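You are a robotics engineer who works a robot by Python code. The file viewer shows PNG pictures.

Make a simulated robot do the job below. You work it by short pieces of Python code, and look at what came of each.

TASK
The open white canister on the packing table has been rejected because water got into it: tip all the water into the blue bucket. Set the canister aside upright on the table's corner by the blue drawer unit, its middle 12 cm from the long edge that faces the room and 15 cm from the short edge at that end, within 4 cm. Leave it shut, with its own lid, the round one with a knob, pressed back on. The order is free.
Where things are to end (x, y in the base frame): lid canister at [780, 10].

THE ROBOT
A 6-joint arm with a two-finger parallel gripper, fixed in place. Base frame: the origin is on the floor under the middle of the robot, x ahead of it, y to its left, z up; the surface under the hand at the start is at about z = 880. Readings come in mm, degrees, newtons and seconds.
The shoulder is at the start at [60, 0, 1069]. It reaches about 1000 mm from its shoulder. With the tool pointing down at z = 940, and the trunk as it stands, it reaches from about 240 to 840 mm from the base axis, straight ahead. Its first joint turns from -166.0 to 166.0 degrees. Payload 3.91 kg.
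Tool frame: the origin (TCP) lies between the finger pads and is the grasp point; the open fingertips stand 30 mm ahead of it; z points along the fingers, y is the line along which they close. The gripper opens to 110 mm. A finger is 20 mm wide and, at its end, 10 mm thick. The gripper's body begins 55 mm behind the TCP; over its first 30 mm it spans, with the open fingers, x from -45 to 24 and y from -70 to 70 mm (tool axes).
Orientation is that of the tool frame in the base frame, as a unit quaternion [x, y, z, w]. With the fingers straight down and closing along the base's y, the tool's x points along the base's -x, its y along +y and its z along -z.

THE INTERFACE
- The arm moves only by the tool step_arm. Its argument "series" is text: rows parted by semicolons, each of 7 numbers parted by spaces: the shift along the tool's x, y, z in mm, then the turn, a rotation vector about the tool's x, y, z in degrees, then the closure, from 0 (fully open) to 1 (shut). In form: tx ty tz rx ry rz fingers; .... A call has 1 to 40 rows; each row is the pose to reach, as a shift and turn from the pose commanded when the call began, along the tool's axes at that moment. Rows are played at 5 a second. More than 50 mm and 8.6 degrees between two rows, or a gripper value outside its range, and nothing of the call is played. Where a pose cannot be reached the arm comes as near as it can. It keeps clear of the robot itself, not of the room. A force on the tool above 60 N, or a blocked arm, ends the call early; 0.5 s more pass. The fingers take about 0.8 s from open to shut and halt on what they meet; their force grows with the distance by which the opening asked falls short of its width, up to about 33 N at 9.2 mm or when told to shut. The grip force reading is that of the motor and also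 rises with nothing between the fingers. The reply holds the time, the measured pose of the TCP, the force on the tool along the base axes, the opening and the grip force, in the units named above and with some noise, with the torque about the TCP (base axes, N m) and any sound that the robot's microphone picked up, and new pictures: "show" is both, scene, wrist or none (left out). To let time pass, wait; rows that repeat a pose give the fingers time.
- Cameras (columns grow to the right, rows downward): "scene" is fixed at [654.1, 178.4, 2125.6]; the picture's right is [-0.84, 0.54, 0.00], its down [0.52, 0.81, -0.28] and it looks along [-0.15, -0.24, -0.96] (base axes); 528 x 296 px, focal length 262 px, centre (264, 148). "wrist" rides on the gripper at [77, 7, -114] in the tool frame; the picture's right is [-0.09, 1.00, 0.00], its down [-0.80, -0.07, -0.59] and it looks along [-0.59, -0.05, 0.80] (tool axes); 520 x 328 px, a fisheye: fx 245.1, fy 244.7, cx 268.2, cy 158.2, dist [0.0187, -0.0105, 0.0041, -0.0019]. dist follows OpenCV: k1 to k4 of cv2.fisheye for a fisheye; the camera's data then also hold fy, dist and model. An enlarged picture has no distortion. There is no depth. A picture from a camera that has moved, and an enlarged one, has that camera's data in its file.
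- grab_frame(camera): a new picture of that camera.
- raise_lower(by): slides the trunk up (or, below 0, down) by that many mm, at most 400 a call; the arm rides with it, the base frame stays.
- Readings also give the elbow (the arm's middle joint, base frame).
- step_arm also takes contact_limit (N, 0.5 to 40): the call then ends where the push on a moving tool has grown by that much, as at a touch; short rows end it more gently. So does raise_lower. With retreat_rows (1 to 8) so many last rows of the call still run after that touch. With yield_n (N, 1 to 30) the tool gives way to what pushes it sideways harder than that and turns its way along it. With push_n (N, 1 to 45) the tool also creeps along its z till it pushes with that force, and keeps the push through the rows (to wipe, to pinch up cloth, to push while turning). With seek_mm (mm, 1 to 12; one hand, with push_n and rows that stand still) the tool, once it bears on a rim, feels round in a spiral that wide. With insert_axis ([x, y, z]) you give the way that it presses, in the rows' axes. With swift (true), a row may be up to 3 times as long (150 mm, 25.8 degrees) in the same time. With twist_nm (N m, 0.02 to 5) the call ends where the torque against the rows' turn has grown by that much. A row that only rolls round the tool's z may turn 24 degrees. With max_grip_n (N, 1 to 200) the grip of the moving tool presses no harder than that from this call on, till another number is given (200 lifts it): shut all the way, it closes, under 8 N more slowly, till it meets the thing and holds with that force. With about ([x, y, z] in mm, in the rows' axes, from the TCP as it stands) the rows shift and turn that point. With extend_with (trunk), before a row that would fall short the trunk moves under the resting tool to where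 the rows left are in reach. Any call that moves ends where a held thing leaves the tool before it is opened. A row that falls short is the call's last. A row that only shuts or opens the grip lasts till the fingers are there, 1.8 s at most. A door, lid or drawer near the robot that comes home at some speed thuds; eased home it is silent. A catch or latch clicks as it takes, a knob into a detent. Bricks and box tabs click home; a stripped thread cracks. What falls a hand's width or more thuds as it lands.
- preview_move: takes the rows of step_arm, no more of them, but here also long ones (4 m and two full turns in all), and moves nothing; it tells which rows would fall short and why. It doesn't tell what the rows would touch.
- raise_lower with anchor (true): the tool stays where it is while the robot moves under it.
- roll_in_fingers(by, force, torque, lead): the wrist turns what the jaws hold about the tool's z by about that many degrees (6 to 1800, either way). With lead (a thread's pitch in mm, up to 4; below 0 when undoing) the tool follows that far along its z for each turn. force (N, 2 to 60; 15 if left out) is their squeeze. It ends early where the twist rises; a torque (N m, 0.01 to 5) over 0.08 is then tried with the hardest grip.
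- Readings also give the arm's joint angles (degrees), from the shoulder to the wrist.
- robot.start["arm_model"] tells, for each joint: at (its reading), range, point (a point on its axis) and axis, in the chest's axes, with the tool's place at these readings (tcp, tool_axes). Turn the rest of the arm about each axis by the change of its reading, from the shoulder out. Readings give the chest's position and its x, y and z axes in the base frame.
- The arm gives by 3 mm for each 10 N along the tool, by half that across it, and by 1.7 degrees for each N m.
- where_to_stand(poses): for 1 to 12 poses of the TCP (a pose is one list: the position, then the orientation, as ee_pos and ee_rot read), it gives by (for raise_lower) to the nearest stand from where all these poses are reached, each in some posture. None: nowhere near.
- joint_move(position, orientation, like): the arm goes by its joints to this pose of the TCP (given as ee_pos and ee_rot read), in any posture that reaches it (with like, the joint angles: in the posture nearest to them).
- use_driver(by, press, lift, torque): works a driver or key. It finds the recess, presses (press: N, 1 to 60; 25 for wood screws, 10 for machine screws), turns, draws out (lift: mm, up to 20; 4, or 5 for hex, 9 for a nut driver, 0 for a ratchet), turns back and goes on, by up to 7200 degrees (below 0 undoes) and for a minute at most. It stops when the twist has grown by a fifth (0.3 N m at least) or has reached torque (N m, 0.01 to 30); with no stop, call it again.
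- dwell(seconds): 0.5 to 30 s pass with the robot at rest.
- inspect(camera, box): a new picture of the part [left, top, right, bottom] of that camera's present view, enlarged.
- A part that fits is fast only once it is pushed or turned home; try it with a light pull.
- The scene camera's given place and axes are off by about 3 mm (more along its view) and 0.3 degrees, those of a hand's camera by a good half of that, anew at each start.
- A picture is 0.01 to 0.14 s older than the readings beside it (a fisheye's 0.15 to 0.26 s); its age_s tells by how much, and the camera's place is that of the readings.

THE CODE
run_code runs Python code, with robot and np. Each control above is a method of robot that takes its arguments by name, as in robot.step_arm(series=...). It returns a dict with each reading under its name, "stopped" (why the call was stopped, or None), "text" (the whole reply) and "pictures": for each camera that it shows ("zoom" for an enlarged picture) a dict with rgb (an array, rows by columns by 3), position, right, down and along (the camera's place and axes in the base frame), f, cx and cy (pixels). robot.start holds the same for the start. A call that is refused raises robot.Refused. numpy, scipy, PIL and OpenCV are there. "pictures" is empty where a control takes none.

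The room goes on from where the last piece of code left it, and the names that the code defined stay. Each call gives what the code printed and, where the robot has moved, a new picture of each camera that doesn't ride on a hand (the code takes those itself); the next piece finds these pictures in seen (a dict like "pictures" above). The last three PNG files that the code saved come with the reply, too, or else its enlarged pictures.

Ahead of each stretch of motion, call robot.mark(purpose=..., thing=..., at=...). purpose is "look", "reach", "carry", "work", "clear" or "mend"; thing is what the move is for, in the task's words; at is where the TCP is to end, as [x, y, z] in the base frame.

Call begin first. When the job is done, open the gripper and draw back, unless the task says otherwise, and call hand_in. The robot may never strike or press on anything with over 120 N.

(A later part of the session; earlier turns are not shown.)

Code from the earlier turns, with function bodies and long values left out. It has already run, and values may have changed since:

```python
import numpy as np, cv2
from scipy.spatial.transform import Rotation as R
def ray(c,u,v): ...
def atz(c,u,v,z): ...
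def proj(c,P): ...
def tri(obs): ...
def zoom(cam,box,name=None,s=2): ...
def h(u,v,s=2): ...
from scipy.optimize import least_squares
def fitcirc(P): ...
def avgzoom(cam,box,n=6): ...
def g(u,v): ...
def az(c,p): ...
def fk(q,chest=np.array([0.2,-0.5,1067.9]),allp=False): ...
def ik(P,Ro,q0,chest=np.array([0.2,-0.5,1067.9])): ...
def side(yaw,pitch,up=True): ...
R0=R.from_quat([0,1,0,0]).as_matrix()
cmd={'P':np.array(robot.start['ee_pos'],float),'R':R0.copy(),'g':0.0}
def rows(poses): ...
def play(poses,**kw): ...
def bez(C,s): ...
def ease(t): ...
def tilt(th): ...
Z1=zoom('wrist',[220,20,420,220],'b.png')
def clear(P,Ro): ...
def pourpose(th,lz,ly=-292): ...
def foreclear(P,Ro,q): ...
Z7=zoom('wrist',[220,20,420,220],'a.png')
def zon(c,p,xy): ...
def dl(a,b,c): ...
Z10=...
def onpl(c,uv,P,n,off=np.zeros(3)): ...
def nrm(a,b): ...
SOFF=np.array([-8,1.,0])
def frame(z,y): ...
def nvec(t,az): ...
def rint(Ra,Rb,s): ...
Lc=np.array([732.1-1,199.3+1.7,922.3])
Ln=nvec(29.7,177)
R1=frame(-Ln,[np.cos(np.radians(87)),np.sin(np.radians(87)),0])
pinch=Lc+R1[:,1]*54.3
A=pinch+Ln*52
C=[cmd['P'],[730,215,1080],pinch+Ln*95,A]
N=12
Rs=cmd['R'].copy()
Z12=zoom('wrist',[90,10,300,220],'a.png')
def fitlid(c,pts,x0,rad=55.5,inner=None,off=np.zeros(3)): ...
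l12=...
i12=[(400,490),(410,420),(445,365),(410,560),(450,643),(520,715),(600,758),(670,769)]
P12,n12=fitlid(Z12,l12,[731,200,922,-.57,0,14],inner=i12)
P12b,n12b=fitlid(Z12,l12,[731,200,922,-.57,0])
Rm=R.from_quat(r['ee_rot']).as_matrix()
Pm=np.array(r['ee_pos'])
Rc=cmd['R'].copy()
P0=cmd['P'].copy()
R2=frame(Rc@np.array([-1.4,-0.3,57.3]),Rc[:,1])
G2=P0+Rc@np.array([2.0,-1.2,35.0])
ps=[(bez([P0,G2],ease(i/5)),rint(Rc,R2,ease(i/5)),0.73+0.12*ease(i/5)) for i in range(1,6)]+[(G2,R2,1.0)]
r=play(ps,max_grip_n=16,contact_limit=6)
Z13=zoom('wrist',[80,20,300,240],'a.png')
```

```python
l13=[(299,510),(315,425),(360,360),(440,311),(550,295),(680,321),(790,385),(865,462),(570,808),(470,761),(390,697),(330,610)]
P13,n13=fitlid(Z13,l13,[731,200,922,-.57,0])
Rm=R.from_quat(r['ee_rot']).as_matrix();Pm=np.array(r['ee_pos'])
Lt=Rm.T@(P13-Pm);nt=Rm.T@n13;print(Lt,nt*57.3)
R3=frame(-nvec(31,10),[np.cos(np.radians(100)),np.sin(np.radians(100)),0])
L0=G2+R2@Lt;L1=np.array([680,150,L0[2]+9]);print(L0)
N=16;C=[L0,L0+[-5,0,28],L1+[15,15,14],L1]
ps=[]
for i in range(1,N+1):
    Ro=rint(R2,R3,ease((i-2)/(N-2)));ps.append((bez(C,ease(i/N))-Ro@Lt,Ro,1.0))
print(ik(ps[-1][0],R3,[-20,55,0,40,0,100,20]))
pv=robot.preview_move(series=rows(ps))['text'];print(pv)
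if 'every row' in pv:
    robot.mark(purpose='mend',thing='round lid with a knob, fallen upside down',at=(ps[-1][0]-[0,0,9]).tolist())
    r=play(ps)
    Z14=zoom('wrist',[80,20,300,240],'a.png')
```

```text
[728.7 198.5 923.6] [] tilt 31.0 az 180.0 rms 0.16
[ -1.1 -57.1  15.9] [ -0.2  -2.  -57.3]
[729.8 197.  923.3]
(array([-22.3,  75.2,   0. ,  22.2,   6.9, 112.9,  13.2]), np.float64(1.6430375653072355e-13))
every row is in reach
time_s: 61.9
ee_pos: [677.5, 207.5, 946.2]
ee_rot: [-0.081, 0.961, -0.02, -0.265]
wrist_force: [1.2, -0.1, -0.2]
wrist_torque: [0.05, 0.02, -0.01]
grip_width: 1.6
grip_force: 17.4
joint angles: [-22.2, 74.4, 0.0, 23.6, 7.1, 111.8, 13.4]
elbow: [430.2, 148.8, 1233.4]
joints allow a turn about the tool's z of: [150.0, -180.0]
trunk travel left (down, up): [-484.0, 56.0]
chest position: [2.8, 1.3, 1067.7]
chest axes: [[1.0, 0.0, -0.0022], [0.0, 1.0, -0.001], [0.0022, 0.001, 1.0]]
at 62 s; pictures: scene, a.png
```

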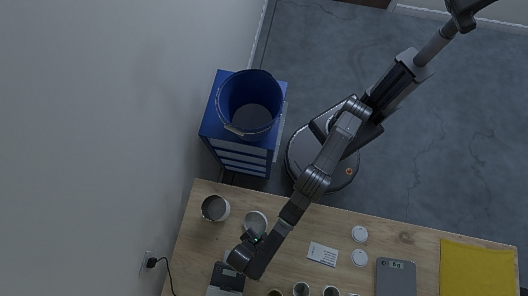

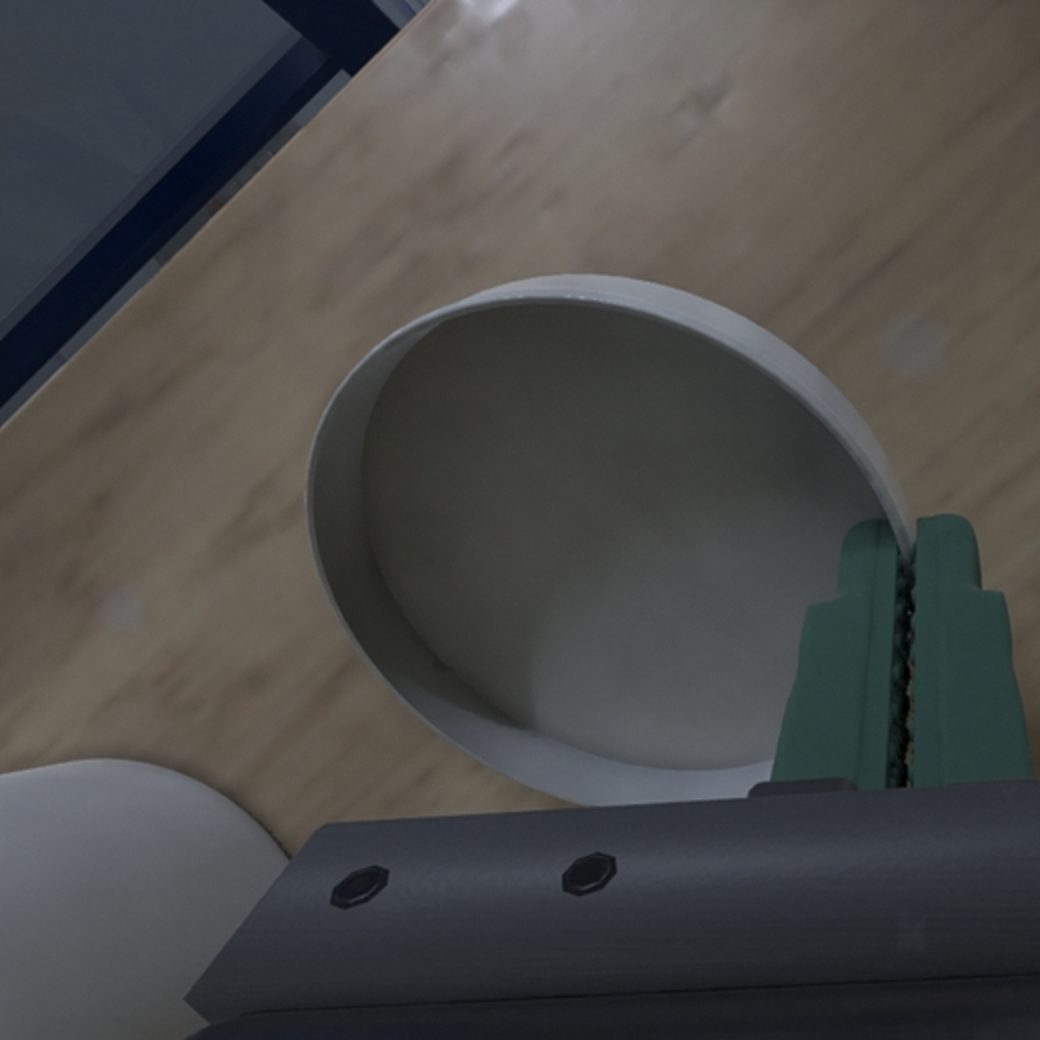

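```python
P0=cmd['P'].copy()
r=play([(P0-[0,0,d],R3,1.0) for d in (3,6,8,9)],contact_limit=3)
P0=cmd['P'].copy();Rc=cmd['R'].copy();U=P0-Rc[:,2]*25+[-15,0,35]
robot.mark(purpose='mend',thing='round lid with a knob, fallen upside down',at=U.tolist())
C=[P0,P0-Rc[:,2]*32,U]
r=play([(P0,Rc,0.8)]+[(bez(C,ease(i/6)),rint(Rc,R0,0.5*ease((i-1)/5)),0.8) for i in range(1,7)])
W15=robot.grab_frame(camera='wrist')['pictures']['wrist']
Zs15=zoom('scene',[206,198,294,248],'b.png')
Z15=zoom('wrist',[80,0,300,220],'a.png')
```

```text
time_s: 62.8
ee_pos: [677.4, 207.0, 937.7]
ee_rot: [-0.081, 0.961, -0.02, -0.265]
wrist_force: [-0.6, 1.2, -0.7]
wrist_torque: [0.03, -0.03, 0.01]
grip_width: 1.6
grip_force: 17.7
joint angles: [-22.2, 74.9, 0.0, 24.0, 7.1, 111.0, 13.3]
elbow: [432.5, 153.1, 1225.8]
joints allow a turn about the tool's z of: [160.0, -180.0]
trunk travel left (down, up): [-484.0, 56.0]
chest position: [2.8, 1.3, 1067.7]
chest axes: [[1.0, 0.0, -0.0022], [0.0, 1.0, -0.001], [0.0022, 0.001, 1.0]]
time_s: 65.2
ee_pos: [674.3, 209.4, 994.7]
ee_rot: [-0.04, 0.99, -0.011, -0.132]
wrist_force: [-1.3, -0.1, -0.2]
wrist_torque: [0.01, -0.01, 0.0]
grip_width: 21.8
grip_force: 0.1
joint angles: [-23.2, 61.6, 0.0, 39.7, 4.2, 93.3, 18.3]
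elbow: [385.8, 144.7, 1317.1]
joints allow a turn about the tool's z of: [150.0, -190.0]
trunk travel left (down, up): [-484.0, 56.0]
chest position: [2.5, 1.3, 1067.7]
chest axes: [[1.0, 0.0, -0.0019], [0.0, 1.0, -0.0009], [0.0019, 0.0009, 1.0]]
at 65 s; pictures: scene, b.png, a.png
```

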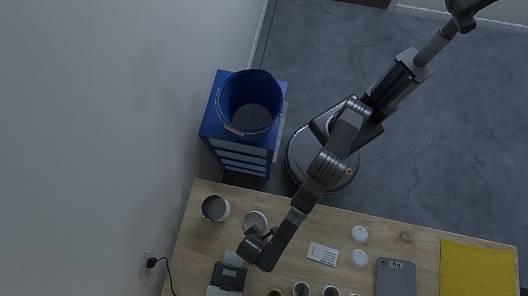

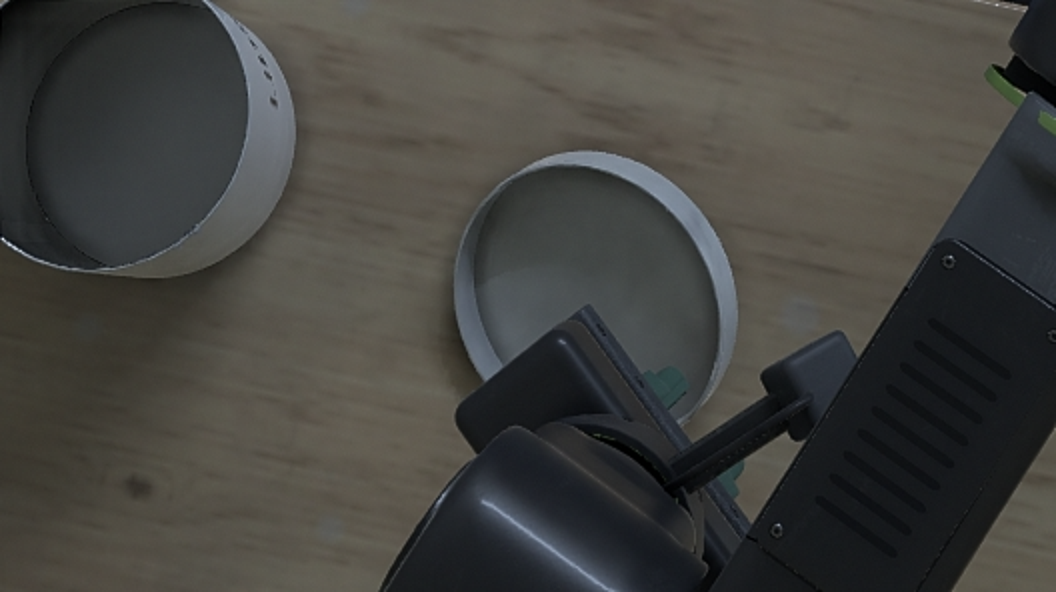

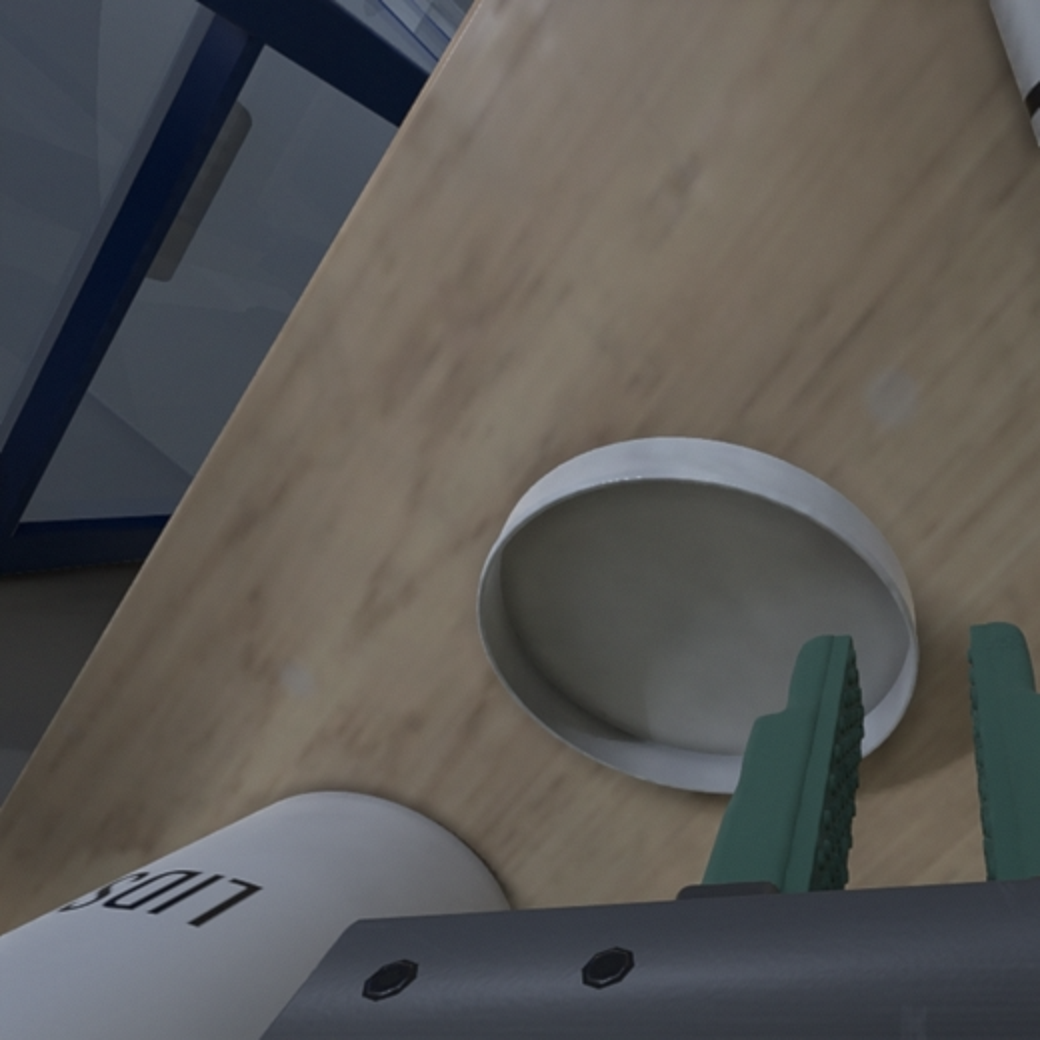

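```python
l15=[(476,610),(495,550),(545,505),(620,479),(700,479),(790,506),(865,560),(919,660),(900,722),(865,757),(725,793),(640,779),(560,738),(500,677)]
P15,n15=fitlid(Z15,l15,[680,150,922,.57,0.1])
fitlid(Zs15,[(454,290),(468,228),(510,180),(570,164),(640,186),(695,245),(720,325),(705,395),(480,375)],[680,150,922,.57,0.1],off=SOFF)
P15=P15+[-0.5,1.2,0]
dn=np.array([0,0,-1.]);dn=dn-n15*(dn@n15);dn/=np.linalg.norm(dn)
R4=frame(dn,-n15);print(R4[:,0],R4[:,2])
G4=P15-n15*9-dn*(55.5+6);A4=G4-dn*50
q0=np.array(r['joint angles']);q0,_=ik(cmd['P'],cmd['R'],q0)
q1,e=ik(A4,R4,[-20,45,0,110,0,-40,90]);print(q1,e,G4,A4)
def jpath(Pf,q0,q1,N,gf,wf=ease):
    out=[];q=q0.copy()
    for i in range(1,N+1):
        P=Pf(ease(i/N));w=q0[4:]+(q1[4:]-q0[4:])*wf(i/N)
        s=least_squares(lambda x:fk(np.r_[x[0],x[1],0,x[2],w])[0]-P,q[[0,1,3]],method='lm')
        q=np.r_[s.x[0],s.x[1],0,s.x[2],w];Ro=R.from_matrix(fk(q)[1]).as_matrix();out.append((P,Ro,gf(i/N),q))
    return out
C=[cmd['P'],[650,195,1040],A4-dn*40+[0,0,30],A4]
jp=jpath(lambda s:bez(C,s),q0,q1,30,lambda t:0.8-0.2*ease(t))
body=np.array([[x,y,z] for x in (-45,24) for y in (-72,72) for z in (-55,-85,-125)]+[[100,7,-114]]+[[x,y,30] for x in (-10,10) for y in (-32,32)])
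for P,Ro,gc,q in jp[1::2]: Q=body@Ro.T+P;print(P,q,'low',round(Q[:,2].min()),'lid',round(np.linalg.norm(Q-P15,axis=1).min()-56))
ps=[p[:3] for p in jp[:-1]]+[(A4,R4,0.6)]
print(max(np.degrees(R.from_matrix(a[1].T@b[1]).magnitude()) for a,b in zip(ps[1:],ps)))
print(robot.preview_move(series=rows(ps))['text'])
```

```text
[678.  150.4 920. ] [] tilt 31.2 az 6.9 rms 0.32
[677.5 151.8 906.3] [] tilt 31.3 az 6.1 rms 0.18
[ 0.1 -1.   0. ] [ 0.8  0.1 -0.5]
[ -27.2   40.4    0.   106.9   36.9  -29.6 -112.2] 3.996265574240683e-13 [620.6 144.7 944.2] [578.2 139.5 970.1]
[673.9 209.1 995.7] [-23.1  61.2   0.   40.    4.6  92.5  16.4] low 964 lid -5
[ 670.7  207.2 1000.2] [-22.7  58.7   0.   43.8   5.8  88.1  11.8] low 967 lid -2
[ 664.8  203.8 1006.2] [-22.   54.9   0.   49.6   7.6  81.2   4.5] low 972 lid 2
[ 655.5  198.4 1012.3] [-21.2  50.4   0.   56.9   9.9  72.4  -4.8] low 977 lid 7
[ 643.1  191.1 1017.2] [-20.4  45.6   0.   65.2  12.7  62.  -15.7] low 981 lid 11
[ 628.2  182.2 1019.8] [-19.7  40.9   0.   74.   15.7  50.5 -27.8] low 985 lid 16
[ 612.3  172.5 1019.6] [-19.4  36.9   0.   82.5  18.9  38.4 -40.6] low 988 lid 23
[ 597.2  162.8 1016.4] [-19.6  34.    0.   90.2  22.2  26.1 -53.6] low 981 lid 30
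[ 584.7  154.1 1010.5] [-20.3  32.4   0.   96.6  25.4  13.9 -66.3] low 971 lid 36
[ 576.1  147.3 1002.6] [-21.6  32.4   0.  101.5  28.4   2.5 -78.4] low 960 lid 40
[572.  142.6 993.7] [-23.2  33.6   0.  104.7  31.1  -7.9 -89.4] low 949 lid 41
[571.9 140.2 984.9] [-24.8  35.7   0.  106.4  33.5 -16.8 -98.7] low 940 lid 39
[574.2 139.4 977.3] [ -26.1   38.     0.   107.    35.3  -23.6 -105.9] low 933 lid 35
[577.  139.4 972. ] [ -26.9   39.7    0.   107.    36.4  -28.  -110.6] low 929 lid 31
[578.2 139.5 970.1] [ -27.2   40.4    0.   106.9   36.9  -29.6 -112.2] low 927 lid 29
6.168025317643718
every row is in reach
at 65 s; pictures: scene
```

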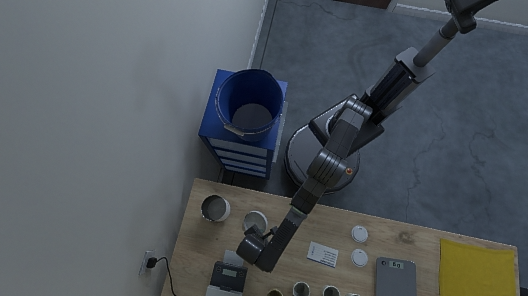

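```python
robot.mark(purpose='mend',thing='round lid with a knob, fallen upside down',at=G4.tolist())
r=play(ps)
W16=robot.grab_frame(camera='wrist')['pictures']['wrist']
Zs16=zoom('scene',[216,193,304,243],'b.png')
Z16=zoom('wrist',[180,10,350,180],'a.png')
```

```text
time_s: 71.3
ee_pos: [577.5, 140.0, 970.2]
ee_rot: [0.651, -0.58, 0.324, -0.368]
wrist_force: [-0.2, -0.3, 0.0]
wrist_torque: [0.01, 0.03, 0.0]
grip_width: 44.8
grip_force: 0.1
joint angles: [-27.4, 40.2, 0.0, 107.2, 37.2, -29.8, -112.1]
elbow: [272.0, 109.6, 1426.8]
joints allow a turn about the tool's z of: [280.0, -60.0]
trunk travel left (down, up): [-484.0, 56.0]
chest position: [2.0, 0.5, 1067.8]
chest axes: [[1.0, 0.0, -0.001], [0.0, 1.0, -0.0007], [0.001, 0.0007, 1.0]]
at 71 s; pictures: scene, b.png, a.png
```

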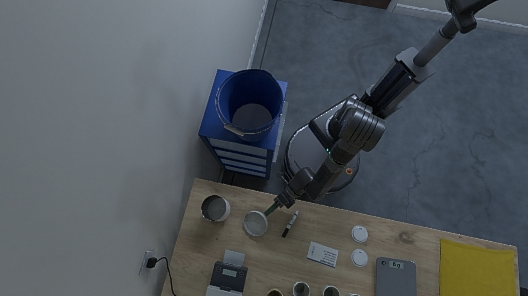

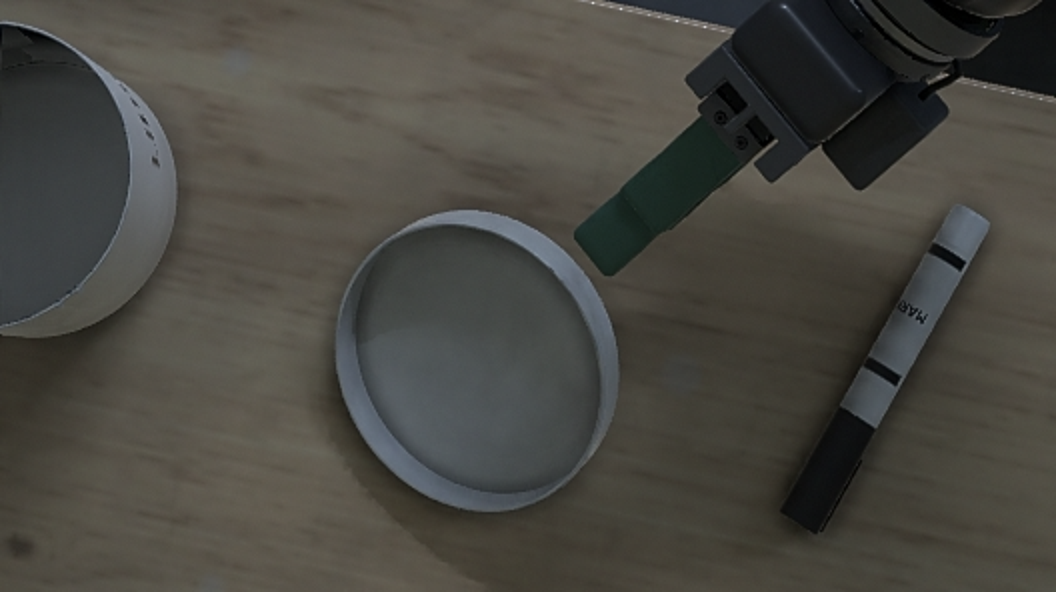

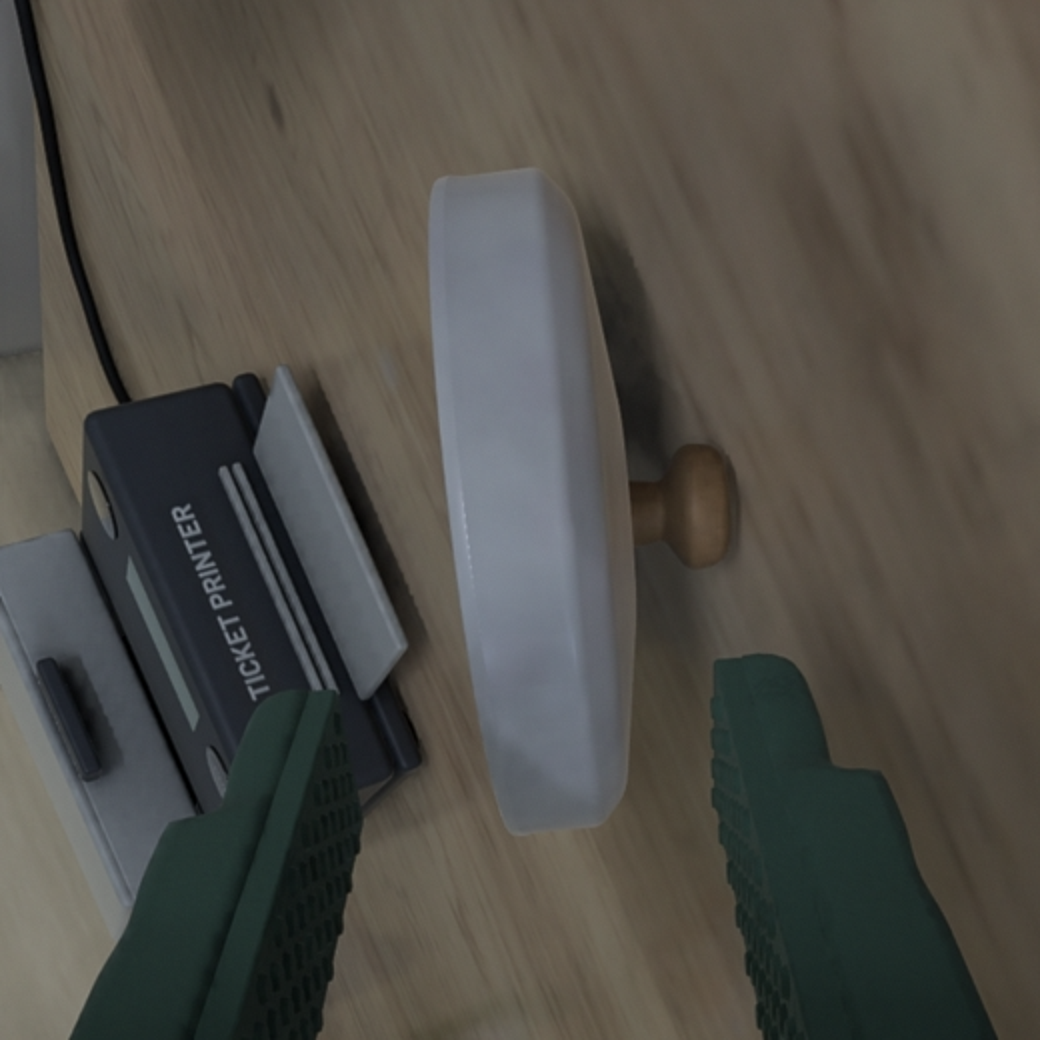

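```python
def toolcam(c,r):
    Rm=R.from_quat(r['ee_rot']).as_matrix();Pm=np.array(r['ee_pos']);t=dict(c)
    t['position']=Rm.T@(c['position']-Pm)
    for k in ('right','down','along'): t[k]=Rm.T@c[k]
    return t
def edgeon(t,pa,pb,rimpts,rad=55.5):
    o=t['position'];a=ray(t,*h(*pa))[[0,2]];b=ray(t,*h(*pb))[[0,2]];a/=np.linalg.norm(a);b/=np.linalg.norm(b)
    m=(a+b)/np.linalg.norm(a+b);c=o[[0,2]]+m*rad/np.sin(np.arccos(a@b)/2)
    Q=[]
    for p in rimpts:
        d=ray(t,*h(*p));d2=d[[0,2]];w=o[[0,2]]-c;A=d2@d2;Bq=w@d2;D=max(0,Bq*Bq-A*(w@w-rad*rad));Q.append(o+d*(-Bq-np.sqrt(D))/A)
    Q=np.array(Q);s=np.linalg.lstsq(np.c_[Q[:,0]-c[0],Q[:,2]-c[1],np.ones(len(Q))],Q[:,1],rcond=None)[0]
    print('centre x,z',c,'rim y',round(s[2],1),'slope x,z deg',np.degrees(s[:2]));return c,s,Q
t16=toolcam(Z16,r);print(t16['position'])
edgeon(t16,(490,173),(560,831),[(434,180),(429,230),(435,380),(452,540),(475,690),(497,800),(510,832)])
print([atz(t16,*h(*p),30) for p in [(339,692),(715,660),(361,815)]])
```

```text
[  76.5    7.1 -116.1]
centre x,z [ -1.4 110.2] rim y -10.3 slope x,z deg [-1.5  0.1]
[array([  7.1, -24.9,  30. ]), array([ 7.3, 22.8, 30. ]), array([-11.3, -25.3,  30. ])]
at 71 s; pictures: none, as the robot has not moved
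```

```python
Rc=cmd['R'].copy();P0=cmd['P'].copy()
G5=P0+Rc@np.array([0.6,1.0,49.5]);R5=Rc@R.from_euler('x',-7,degrees=True).as_matrix();print(R5[:,2])
robot.mark(purpose='mend',thing='round lid with a knob, fallen upside down',at=G5.tolist())
ps=[(bez([P0,G5],ease(i/6)),rint(Rc,R5,ease(i/6)),0.6+0.07*ease(i/6)) for i in range(1,7)]+[(G5,R5,1.0)]
r=play(ps,max_grip_n=13)
Z17=zoom('wrist',[180,30,350,200],'a.png')
if r['stopped'] is None and 17<r['grip_width']<28:
    r=play([(G5+np.array([-4,0,22])*ease(i/5),R5,1.0) for i in range(1,6)])
    Zs18=zoom('scene',[216,193,304,243],'c.png')
    Z18=zoom('wrist',[180,30,350,200],'b.png')
```

```text
[ 0.8  0.1 -0.6]
time_s: 74.7
ee_pos: [618.2, 145.7, 943.4]
ee_rot: [0.673, -0.597, 0.291, -0.325]
wrist_force: [-1.0, 0.3, 0.1]
wrist_torque: [0.01, 0.03, -0.01]
grip_width: 13.5
grip_force: 12.9
joint angles: [-23.3, 44.0, 0.0, 96.4, 50.4, -17.1, -128.7]
elbow: [301.5, 106.9, 1412.3]
joints allow a turn about the tool's z of: [300.0, -40.0]
trunk travel left (down, up): [-484.0, 56.0]
chest position: [2.3, 0.4, 1067.8]
chest axes: [[1.0, 0.0, -0.0012], [0.0, 1.0, -0.0007], [0.0012, 0.0007, 1.0]]
at 75 s; pictures: scene, a.png
```

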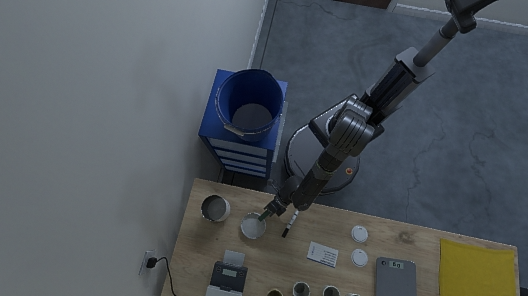

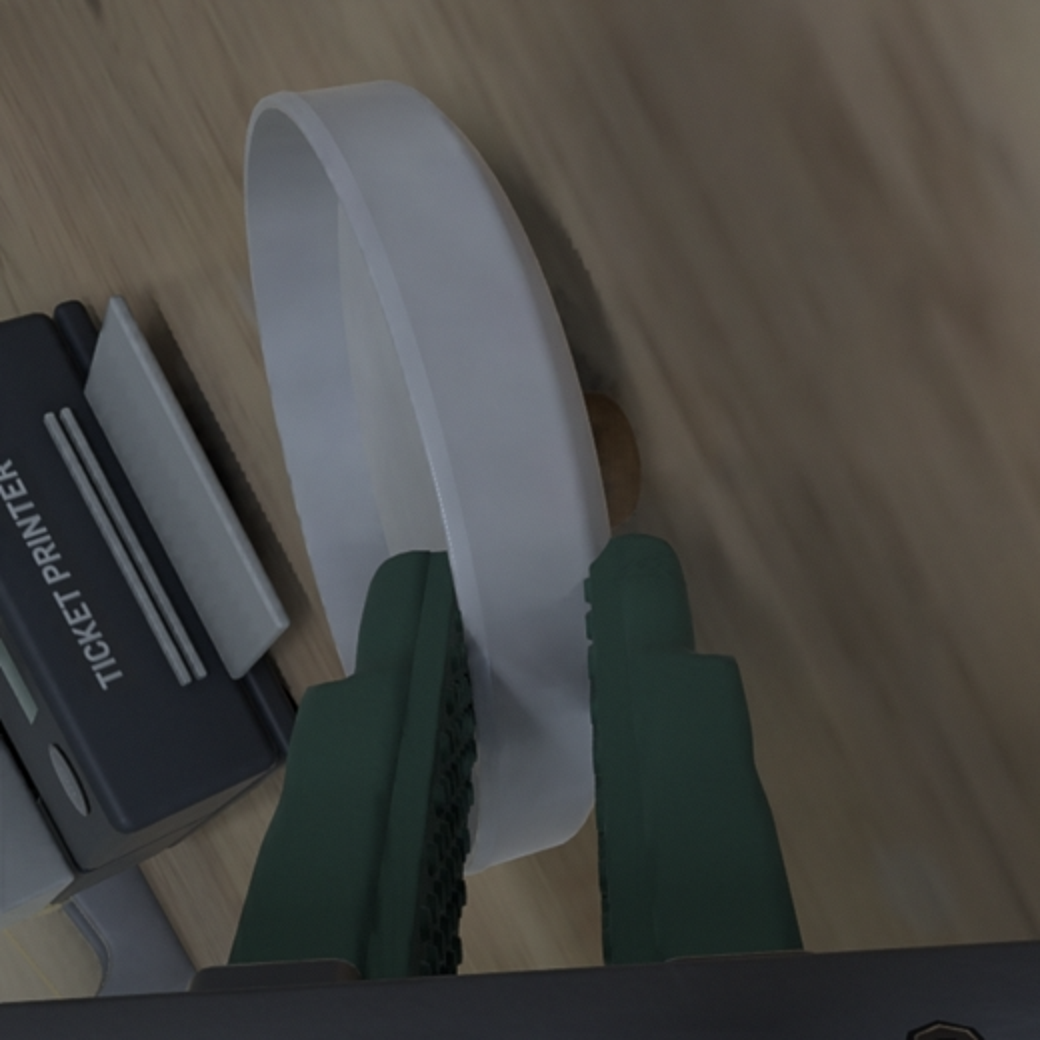

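```python
r=robot.dwell(seconds=1);print(r['text'])
Z18=zoom('wrist',[180,30,350,200],'a.png')
Zs18=zoom('scene',[216,193,304,243],'b.png')
t17=toolcam(Z17,r)
l17=[(285,91),(258,102),(245,160),(252,290),(275,420),(305,545),(340,665),(325,130),(375,230),(420,360),(460,520),(482,650)]
def fitring(t,pts,x0,rad=55.5,ax=np.array([0,1.,0])):
    aa=np.linspace(0,2*np.pi,1440);uv=np.array([h(*p) for p in pts])
    def ring(x):
        Ro=R.from_rotvec(np.radians([x[3],0,x[4]])).as_matrix()
        return np.c_[rad*np.cos(aa),0*aa,rad*np.sin(aa)]@Ro.T+x[:3]
    def f(x):
        q=proj(t,ring(x));a=q[:-1];d=q[1:]-a;o=[]
        for u in uv:
            s=np.clip(((u-a)*d).sum(1)/(d*d).sum(1),0,1);o.append(np.linalg.norm(a+d*s[:,None]-u,axis=1).min())
        return o
    s=least_squares(f,x0,diff_step=1e-3);print(s.x,np.round(s.fun,1));return s.x
x17=fitring(t17,l17,[-1,-24,58,18,1.])
```

```text
time_s: 75.7
ee_pos: [618.2, 145.7, 943.4]
ee_rot: [0.673, -0.597, 0.291, -0.326]
wrist_force: [1.0, 0.1, 0.1]
mean force: [0.25, -0.21, -0.3]
wrist_torque: [-0.01, 0.0, 0.04]
grip_width: 13.5
grip_force: 13.2
joint angles: [-23.3, 44.0, 0.0, 96.4, 50.4, -17.1, -128.7]
elbow: [301.5, 106.9, 1412.3]
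trunk travel left (down, up): [-484.0, 56.0]
chest position: [2.3, 0.4, 1067.8]
chest axes: [[1.0, 0.0, -0.0012], [0.0, 1.0, -0.0006], [0.0012, 0.0006, 1.0]]
[ -1.4 -28.3  70.9  23.    1.2] [0.5 0.2 0.6 0.1 0.7 0.6 0.7 0.3 0.3 0.2 0.2 0.1]
at 76 s; pictures: scene, a.png, b.png
```

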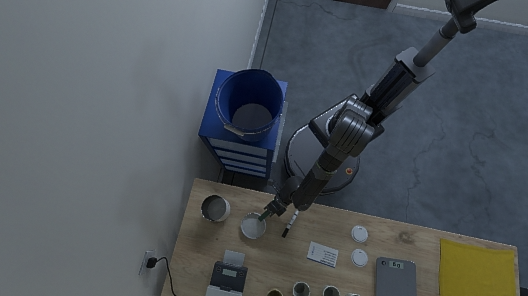

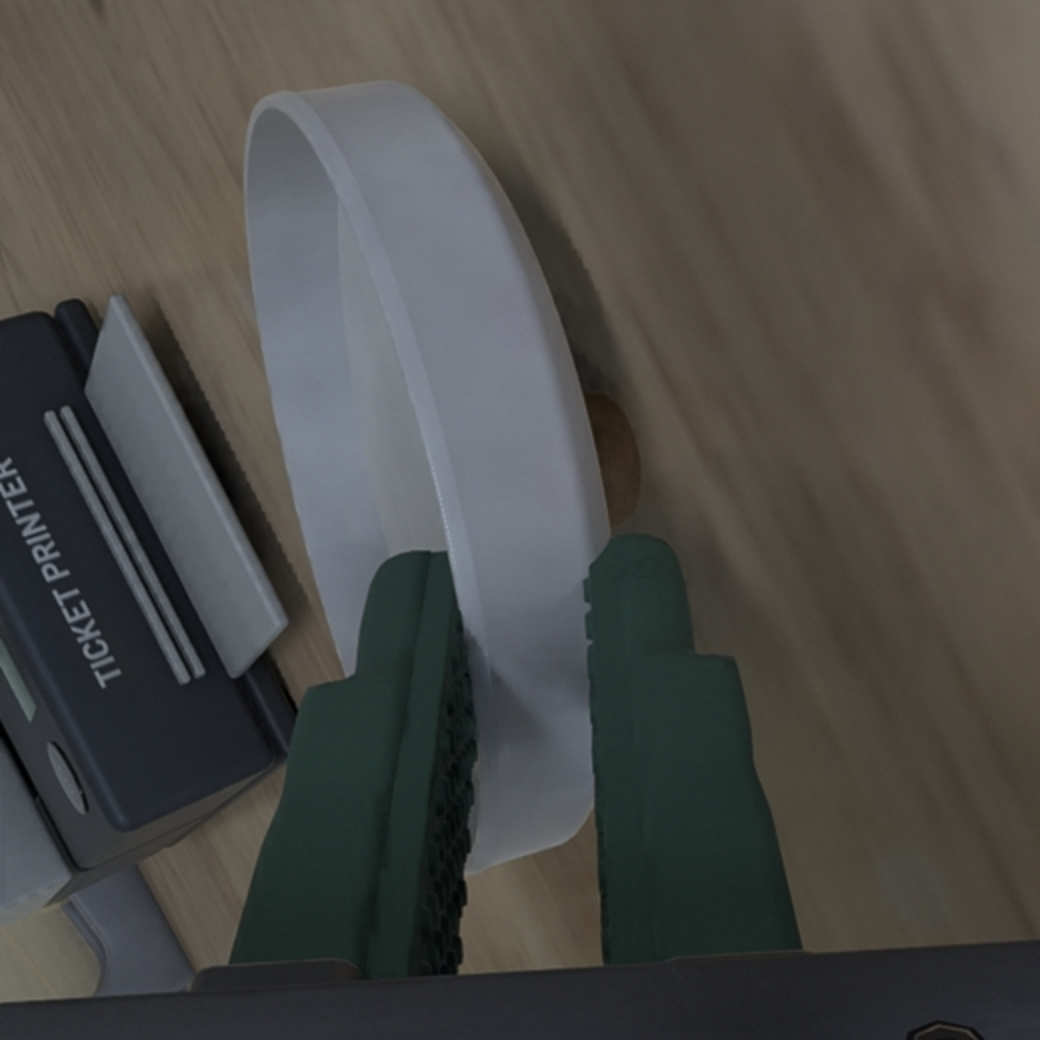

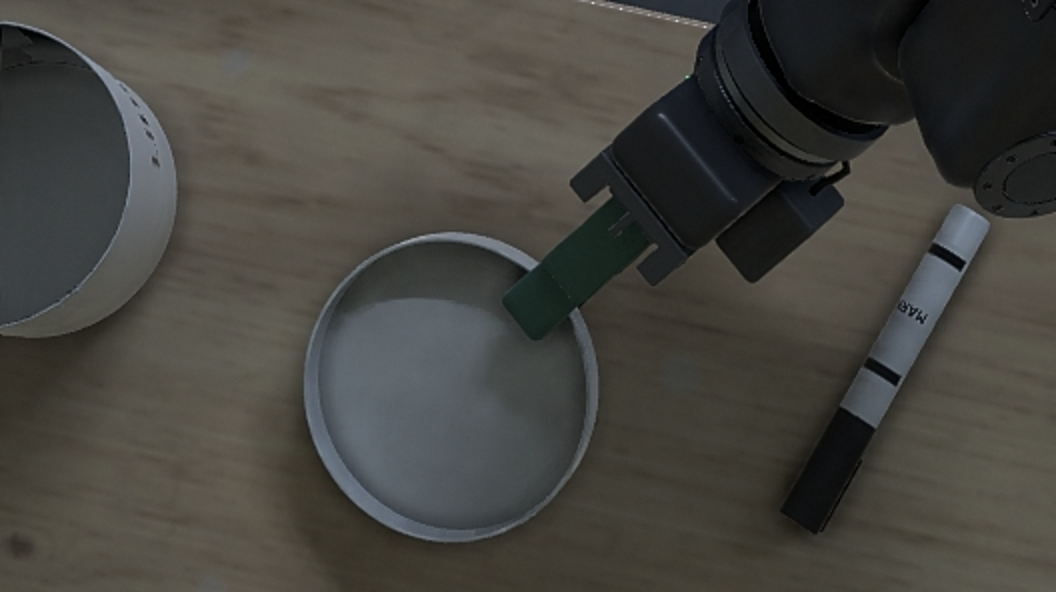

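```python
Rc=cmd['R'].copy();P0=cmd['P'].copy()
Lw=P0+Rc@np.array([0,-27.2,70.]);nw=-Rc@R.from_euler('x',23,degrees=True).as_matrix()[:,1]
Kw=Lw-nw*43;print(Lw,nw,Kw)
for dz in (0,50):
  for yaw in (0,-6,20):
    for dp in (8,10):
        Rn=R.from_euler('z',yaw,degrees=True).as_matrix()@Rc@R.from_euler('x',-dp,degrees=True).as_matrix()
        Pn=Kw+Rn@Rc.T@(P0-Kw);Pd=Pn+Rn@np.array([0,-8,37.])
        ch=np.array([2.3,0.4,1067.8+dz]);qq=[-23,44,0,96,50,-17,-128] if yaw<10 else [-10,44,0,96,-50,-17,-40]
        print(dz,yaw,dp,ik(Pn,Rn,qq,ch)[0],ik(Pd,Rn,qq,ch)[0])
```

```text
[691.1 152.6 921.6] [0.3 0.  1. ] [679.8 151.3 880.1]
0 0 8 [ -11.1   42.1    0.    91.7  131.1   -3.8 -218.1] [ -10.5   47.1    0.    86.8  134.6   -3.4 -222.1]
0 0 10 [  -9.1   42.4    0.    93.1  152.6   -3.1 -241. ] [  -8.8   47.4    0.    88.2  154.5   -2.9 -243.1]
0 -6 8 [ -15.2   42.2    0.    89.6  118.   -11.1 -198. ] [ -14.1   47.     0.    84.7  119.9  -10.4 -200.7]
0 -6 10 [ -13.5   42.3    0.    89.4  130.8  -11.  -211.8] [ -12.5   47.1    0.    84.7  132.2  -10.4 -213.9]
0 20 8 [-14.6  44.4   0.  103.6 -37.7 -14.  -62. ] [-15.5  49.1   0.   98.3 -37.  -13.2 -62. ]
0 20 10 [-14.1  44.2   0.  103.2 -45.7 -12.  -54.6] [-15.   49.    0.   98.  -44.7 -11.3 -54.8]
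50 0 8 [ -17.6   48.     0.    89.5   83.6   -7.4 -165.8] [ -15.9   52.6    0.    83.9   90.8   -6.2 -174.3]
50 0 10 [ -13.3   47.8    0.    88.9  112.1   -4.6 -197.3] [ -12.2   52.6    0.    83.9  118.5   -3.9 -204.7]
50 -6 8 [ -18.7   48.3    0.    88.7   93.1  -12.2 -170.1] [ -17.1   52.9    0.    83.3   96.4  -11.2 -174.7]
50 -6 10 [ -16.3   48.     0.    87.9  108.1  -10.7 -186.8] [ -14.9   52.7    0.    82.7  111.3   -9.9 -191. ]
50 20 8 [-15.5  50.6   0.  102.3 -26.6 -17.9 -72.8] [-16.2  55.1   0.   96.6 -26.6 -16.6 -72.1]
50 20 10 [-15.4  50.2   0.  101.6 -30.8 -15.1 -68.7] [-16.1  54.8   0.   96.1 -30.9 -14.1 -68. ]
at 76 s; pictures: none, as the robot has not moved
```

```python
N=12;ps=[];q=np.array(r['joint angles'])
for i in range(1,N+1):
    a=ease(i/N/0.75);b=ease((i/N-0.3)/0.7)
    Rn=R.from_euler('z',21*a,degrees=True).as_matrix()@Rc@R.from_euler('x',-10*b,degrees=True).as_matrix()
    ps.append((Kw+[0,0,1.5*b]+Rn@Rc.T@(P0-Kw),Rn,1.0));q,_=ik(ps[-1][0],Rn,q);print(q)
Pn=ps[-1][0]
ps+=[(Pn+Rn@np.array([0,-2,0.]),Rn,0.76),(Pn+Rn@np.array([0,-4,0.]),Rn,0.7),(Pn+Rn@np.array([0,-5,0.]),Rn,0.7)]
robot.mark(purpose='mend',thing='round lid with a knob, deeper grip',at=(Pn+Rn@np.array([0,-8,37.])).tolist())
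r=play(ps)
W19=robot.grab_frame(camera='wrist')['pictures']['wrist']
Zs19=zoom('scene',[216,193,304,243],'b.png')
Z19=zoom('wrist',[180,30,350,200],'a.png')
```

```text
[ -23.1   44.2    0.    96.6   46.8  -16.6 -125.9]
[ -22.9   44.3    0.    97.8   39.   -16.7 -119.5]
[ -22.4   44.6    0.    99.6   27.4  -17.3 -110. ]
[-21.4  45.    0.  101.6  14.1 -18.7 -99.8]
[-19.8  45.1   0.  103.1   1.5 -19.3 -91. ]
[-18.   45.1   0.  103.9 -10.7 -19.1 -82.8]
[-16.2  45.    0.  104.3 -22.  -18.4 -75.1]
[-14.8  44.9   0.  104.2 -31.8 -17.2 -68. ]
[-14.   44.6   0.  103.8 -38.8 -15.6 -62.2]
[-13.7  44.4   0.  103.4 -44.  -14.  -57.3]
[-13.4  44.3   0.  103.2 -48.4 -13.  -53.2]
[-13.2  44.3   0.  103.1 -50.3 -12.7 -51.4]
time_s: 79.6
ee_pos: [639.6, 131.4, 956.4]
ee_rot: [0.799, -0.483, 0.184, -0.306]
wrist_force: [0.2, -0.8, 0.5]
wrist_torque: [-0.01, 0.0, 0.02]
grip_width: 33.6
grip_force: 0.1
joint angles: [-13.4, 44.1, 0.0, 102.8, -50.9, -12.3, -50.4]
elbow: [317.7, 59.7, 1411.7]
joints allow a turn about the tool's z of: [220.0, -120.0]
trunk travel left (down, up): [-484.0, 56.0]
chest position: [2.4, 0.1, 1067.8]
chest axes: [[1.0, 0.0, -0.0013], [0.0, 1.0, -0.0004], [0.0013, 0.0004, 1.0]]
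at 80 s; pictures: scene, b.png, a.png
```

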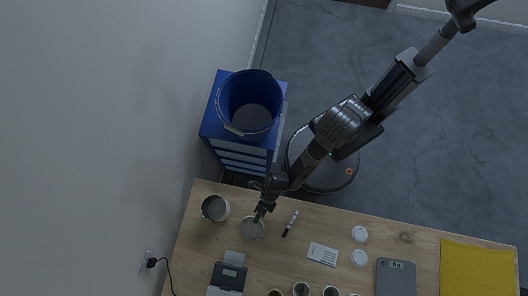

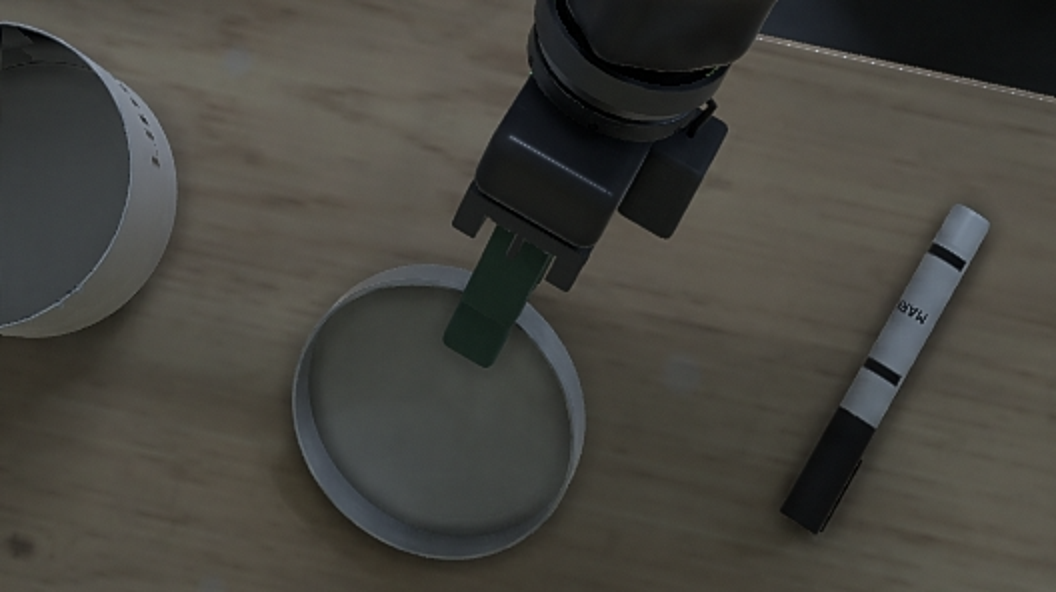

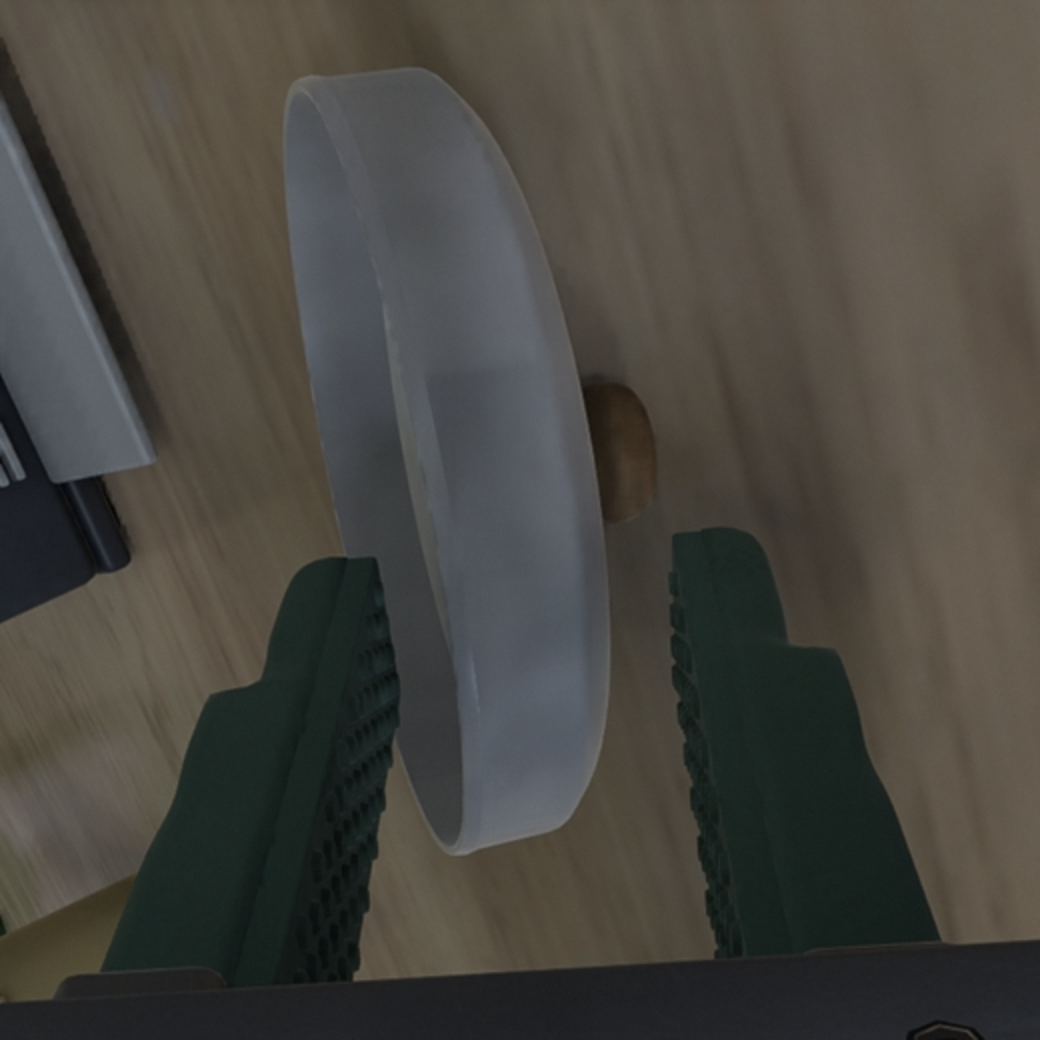

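```python
t19=toolcam(Z19,r);print(t19['position'])
l19=[(310,76),(290,92),(283,160),(295,290),(315,420),(342,545),(400,750),(430,825),(458,855),(345,130),(390,260),(430,420),(462,580),(480,720),(482,810)]
x19=fitring(t19,l19,[1,-24,74,17,1.])
print([atz(t19,*h(*p),30) for p in [(377,558),(672,535),(401,682)]])
Ro=R.from_rotvec(np.radians([x19[3],0,x19[4]])).as_matrix()
for nm,p in [('rim',(0,0,-55.5)),('shoulder',(0,16.2,-55.5)),('chamfer',(0,21.5,-50)),('dome30',(0,24.5,-30)),('neck',(0,27,-6)),('head',(0,38.5,-10.5)),('inner12',(0,14,-12))]: print(nm,Ro@p+x19[:3])
```

```text
[  77.3    6.6 -115.2]
[  0.  -25.2  68.3  18.1   1.4] [0.2 0.5 0.4 0.2 0.1 0.3 0.1 1.1 0.7 0.2 0.3 0.8 0.  0.5 0.6]
[array([  8.2, -19.5,  30. ]), array([ 8. , 16.4, 30. ]), array([ -9.5, -19.3,  30. ])]
rim [-0.2 -8.  15.5]
shoulder [-0.6  7.4 20.6]
chamfer [-0.7 10.8 27.4]
dome30 [-0.7  7.4 47.4]
neck [-0.7  2.3 71. ]
head [-1.  14.6 70.3]
inner12 [-0.4 -8.2 61.2]
at 80 s; pictures: none, as the robot has not moved
```

```python
Rc=cmd['R'].copy();P0=cmd['P'].copy();G6=P0+Rc@np.array([0.5,2.0,32.])
robot.mark(purpose='mend',thing='round lid with a knob, deeper grip',at=G6.tolist())
r=play([(bez([P0,G6],ease(i/5)),Rc,0.7) for i in range(1,6)]+[(G6,Rc,1.0)],max_grip_n=12)
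Z20=zoom('wrist',[180,40,350,210],'a.png')
if r['stopped'] is None and r['grip_width']>10:
    r=play([(G6+np.array([-4,-2,22])*ease(i/5),Rc,1.0) for i in range(1,6)])
    Zs21=zoom('scene',[216,193,304,243],'c.png')
    Z21=zoom('wrist',[180,40,350,210],'b.png')
```

```text
time_s: 83.0
ee_pos: [656.6, 138.7, 932.2]
ee_rot: [0.799, -0.484, 0.182, -0.307]
wrist_force: [-1.1, 0.6, 2.4]
wrist_torque: [0.08, 0.0, 0.03]
grip_width: 15.3
grip_force: 9.4
joint angles: [-14.2, 48.4, 0.0, 99.3, -46.9, -12.8, -53.8]
elbow: [341.0, 69.3, 1390.6]
joints allow a turn about the tool's z of: [230.0, -120.0]
trunk travel left (down, up): [-484.0, 56.0]
chest position: [2.2, 0.2, 1067.8]
chest axes: [[1.0, 0.0001, -0.0011], [-0.0001, 1.0, -0.0004], [0.0011, 0.0004, 1.0]]
time_s: 84.6
ee_pos: [653.0, 138.1, 953.6]
ee_rot: [0.799, -0.484, 0.183, -0.307]
wrist_force: [0.2, -0.1, -0.2]
wrist_torque: [-0.02, 0.02, -0.01]
grip_width: 15.3
grip_force: 9.0
joint angles: [-13.4, 45.5, 0.0, 100.7, -54.2, -12.0, -46.9]
elbow: [327.8, 62.8, 1406.6]
joints allow a turn about the tool's z of: [220.0, -120.0]
trunk travel left (down, up): [-484.0, 56.0]
chest position: [2.4, 0.1, 1067.8]
chest axes: [[1.0, 0.0, -0.0013], [0.0, 1.0, -0.0004], [0.0013, 0.0004, 1.0]]
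at 85 s; pictures: scene, a.png, c.png, b.png
```

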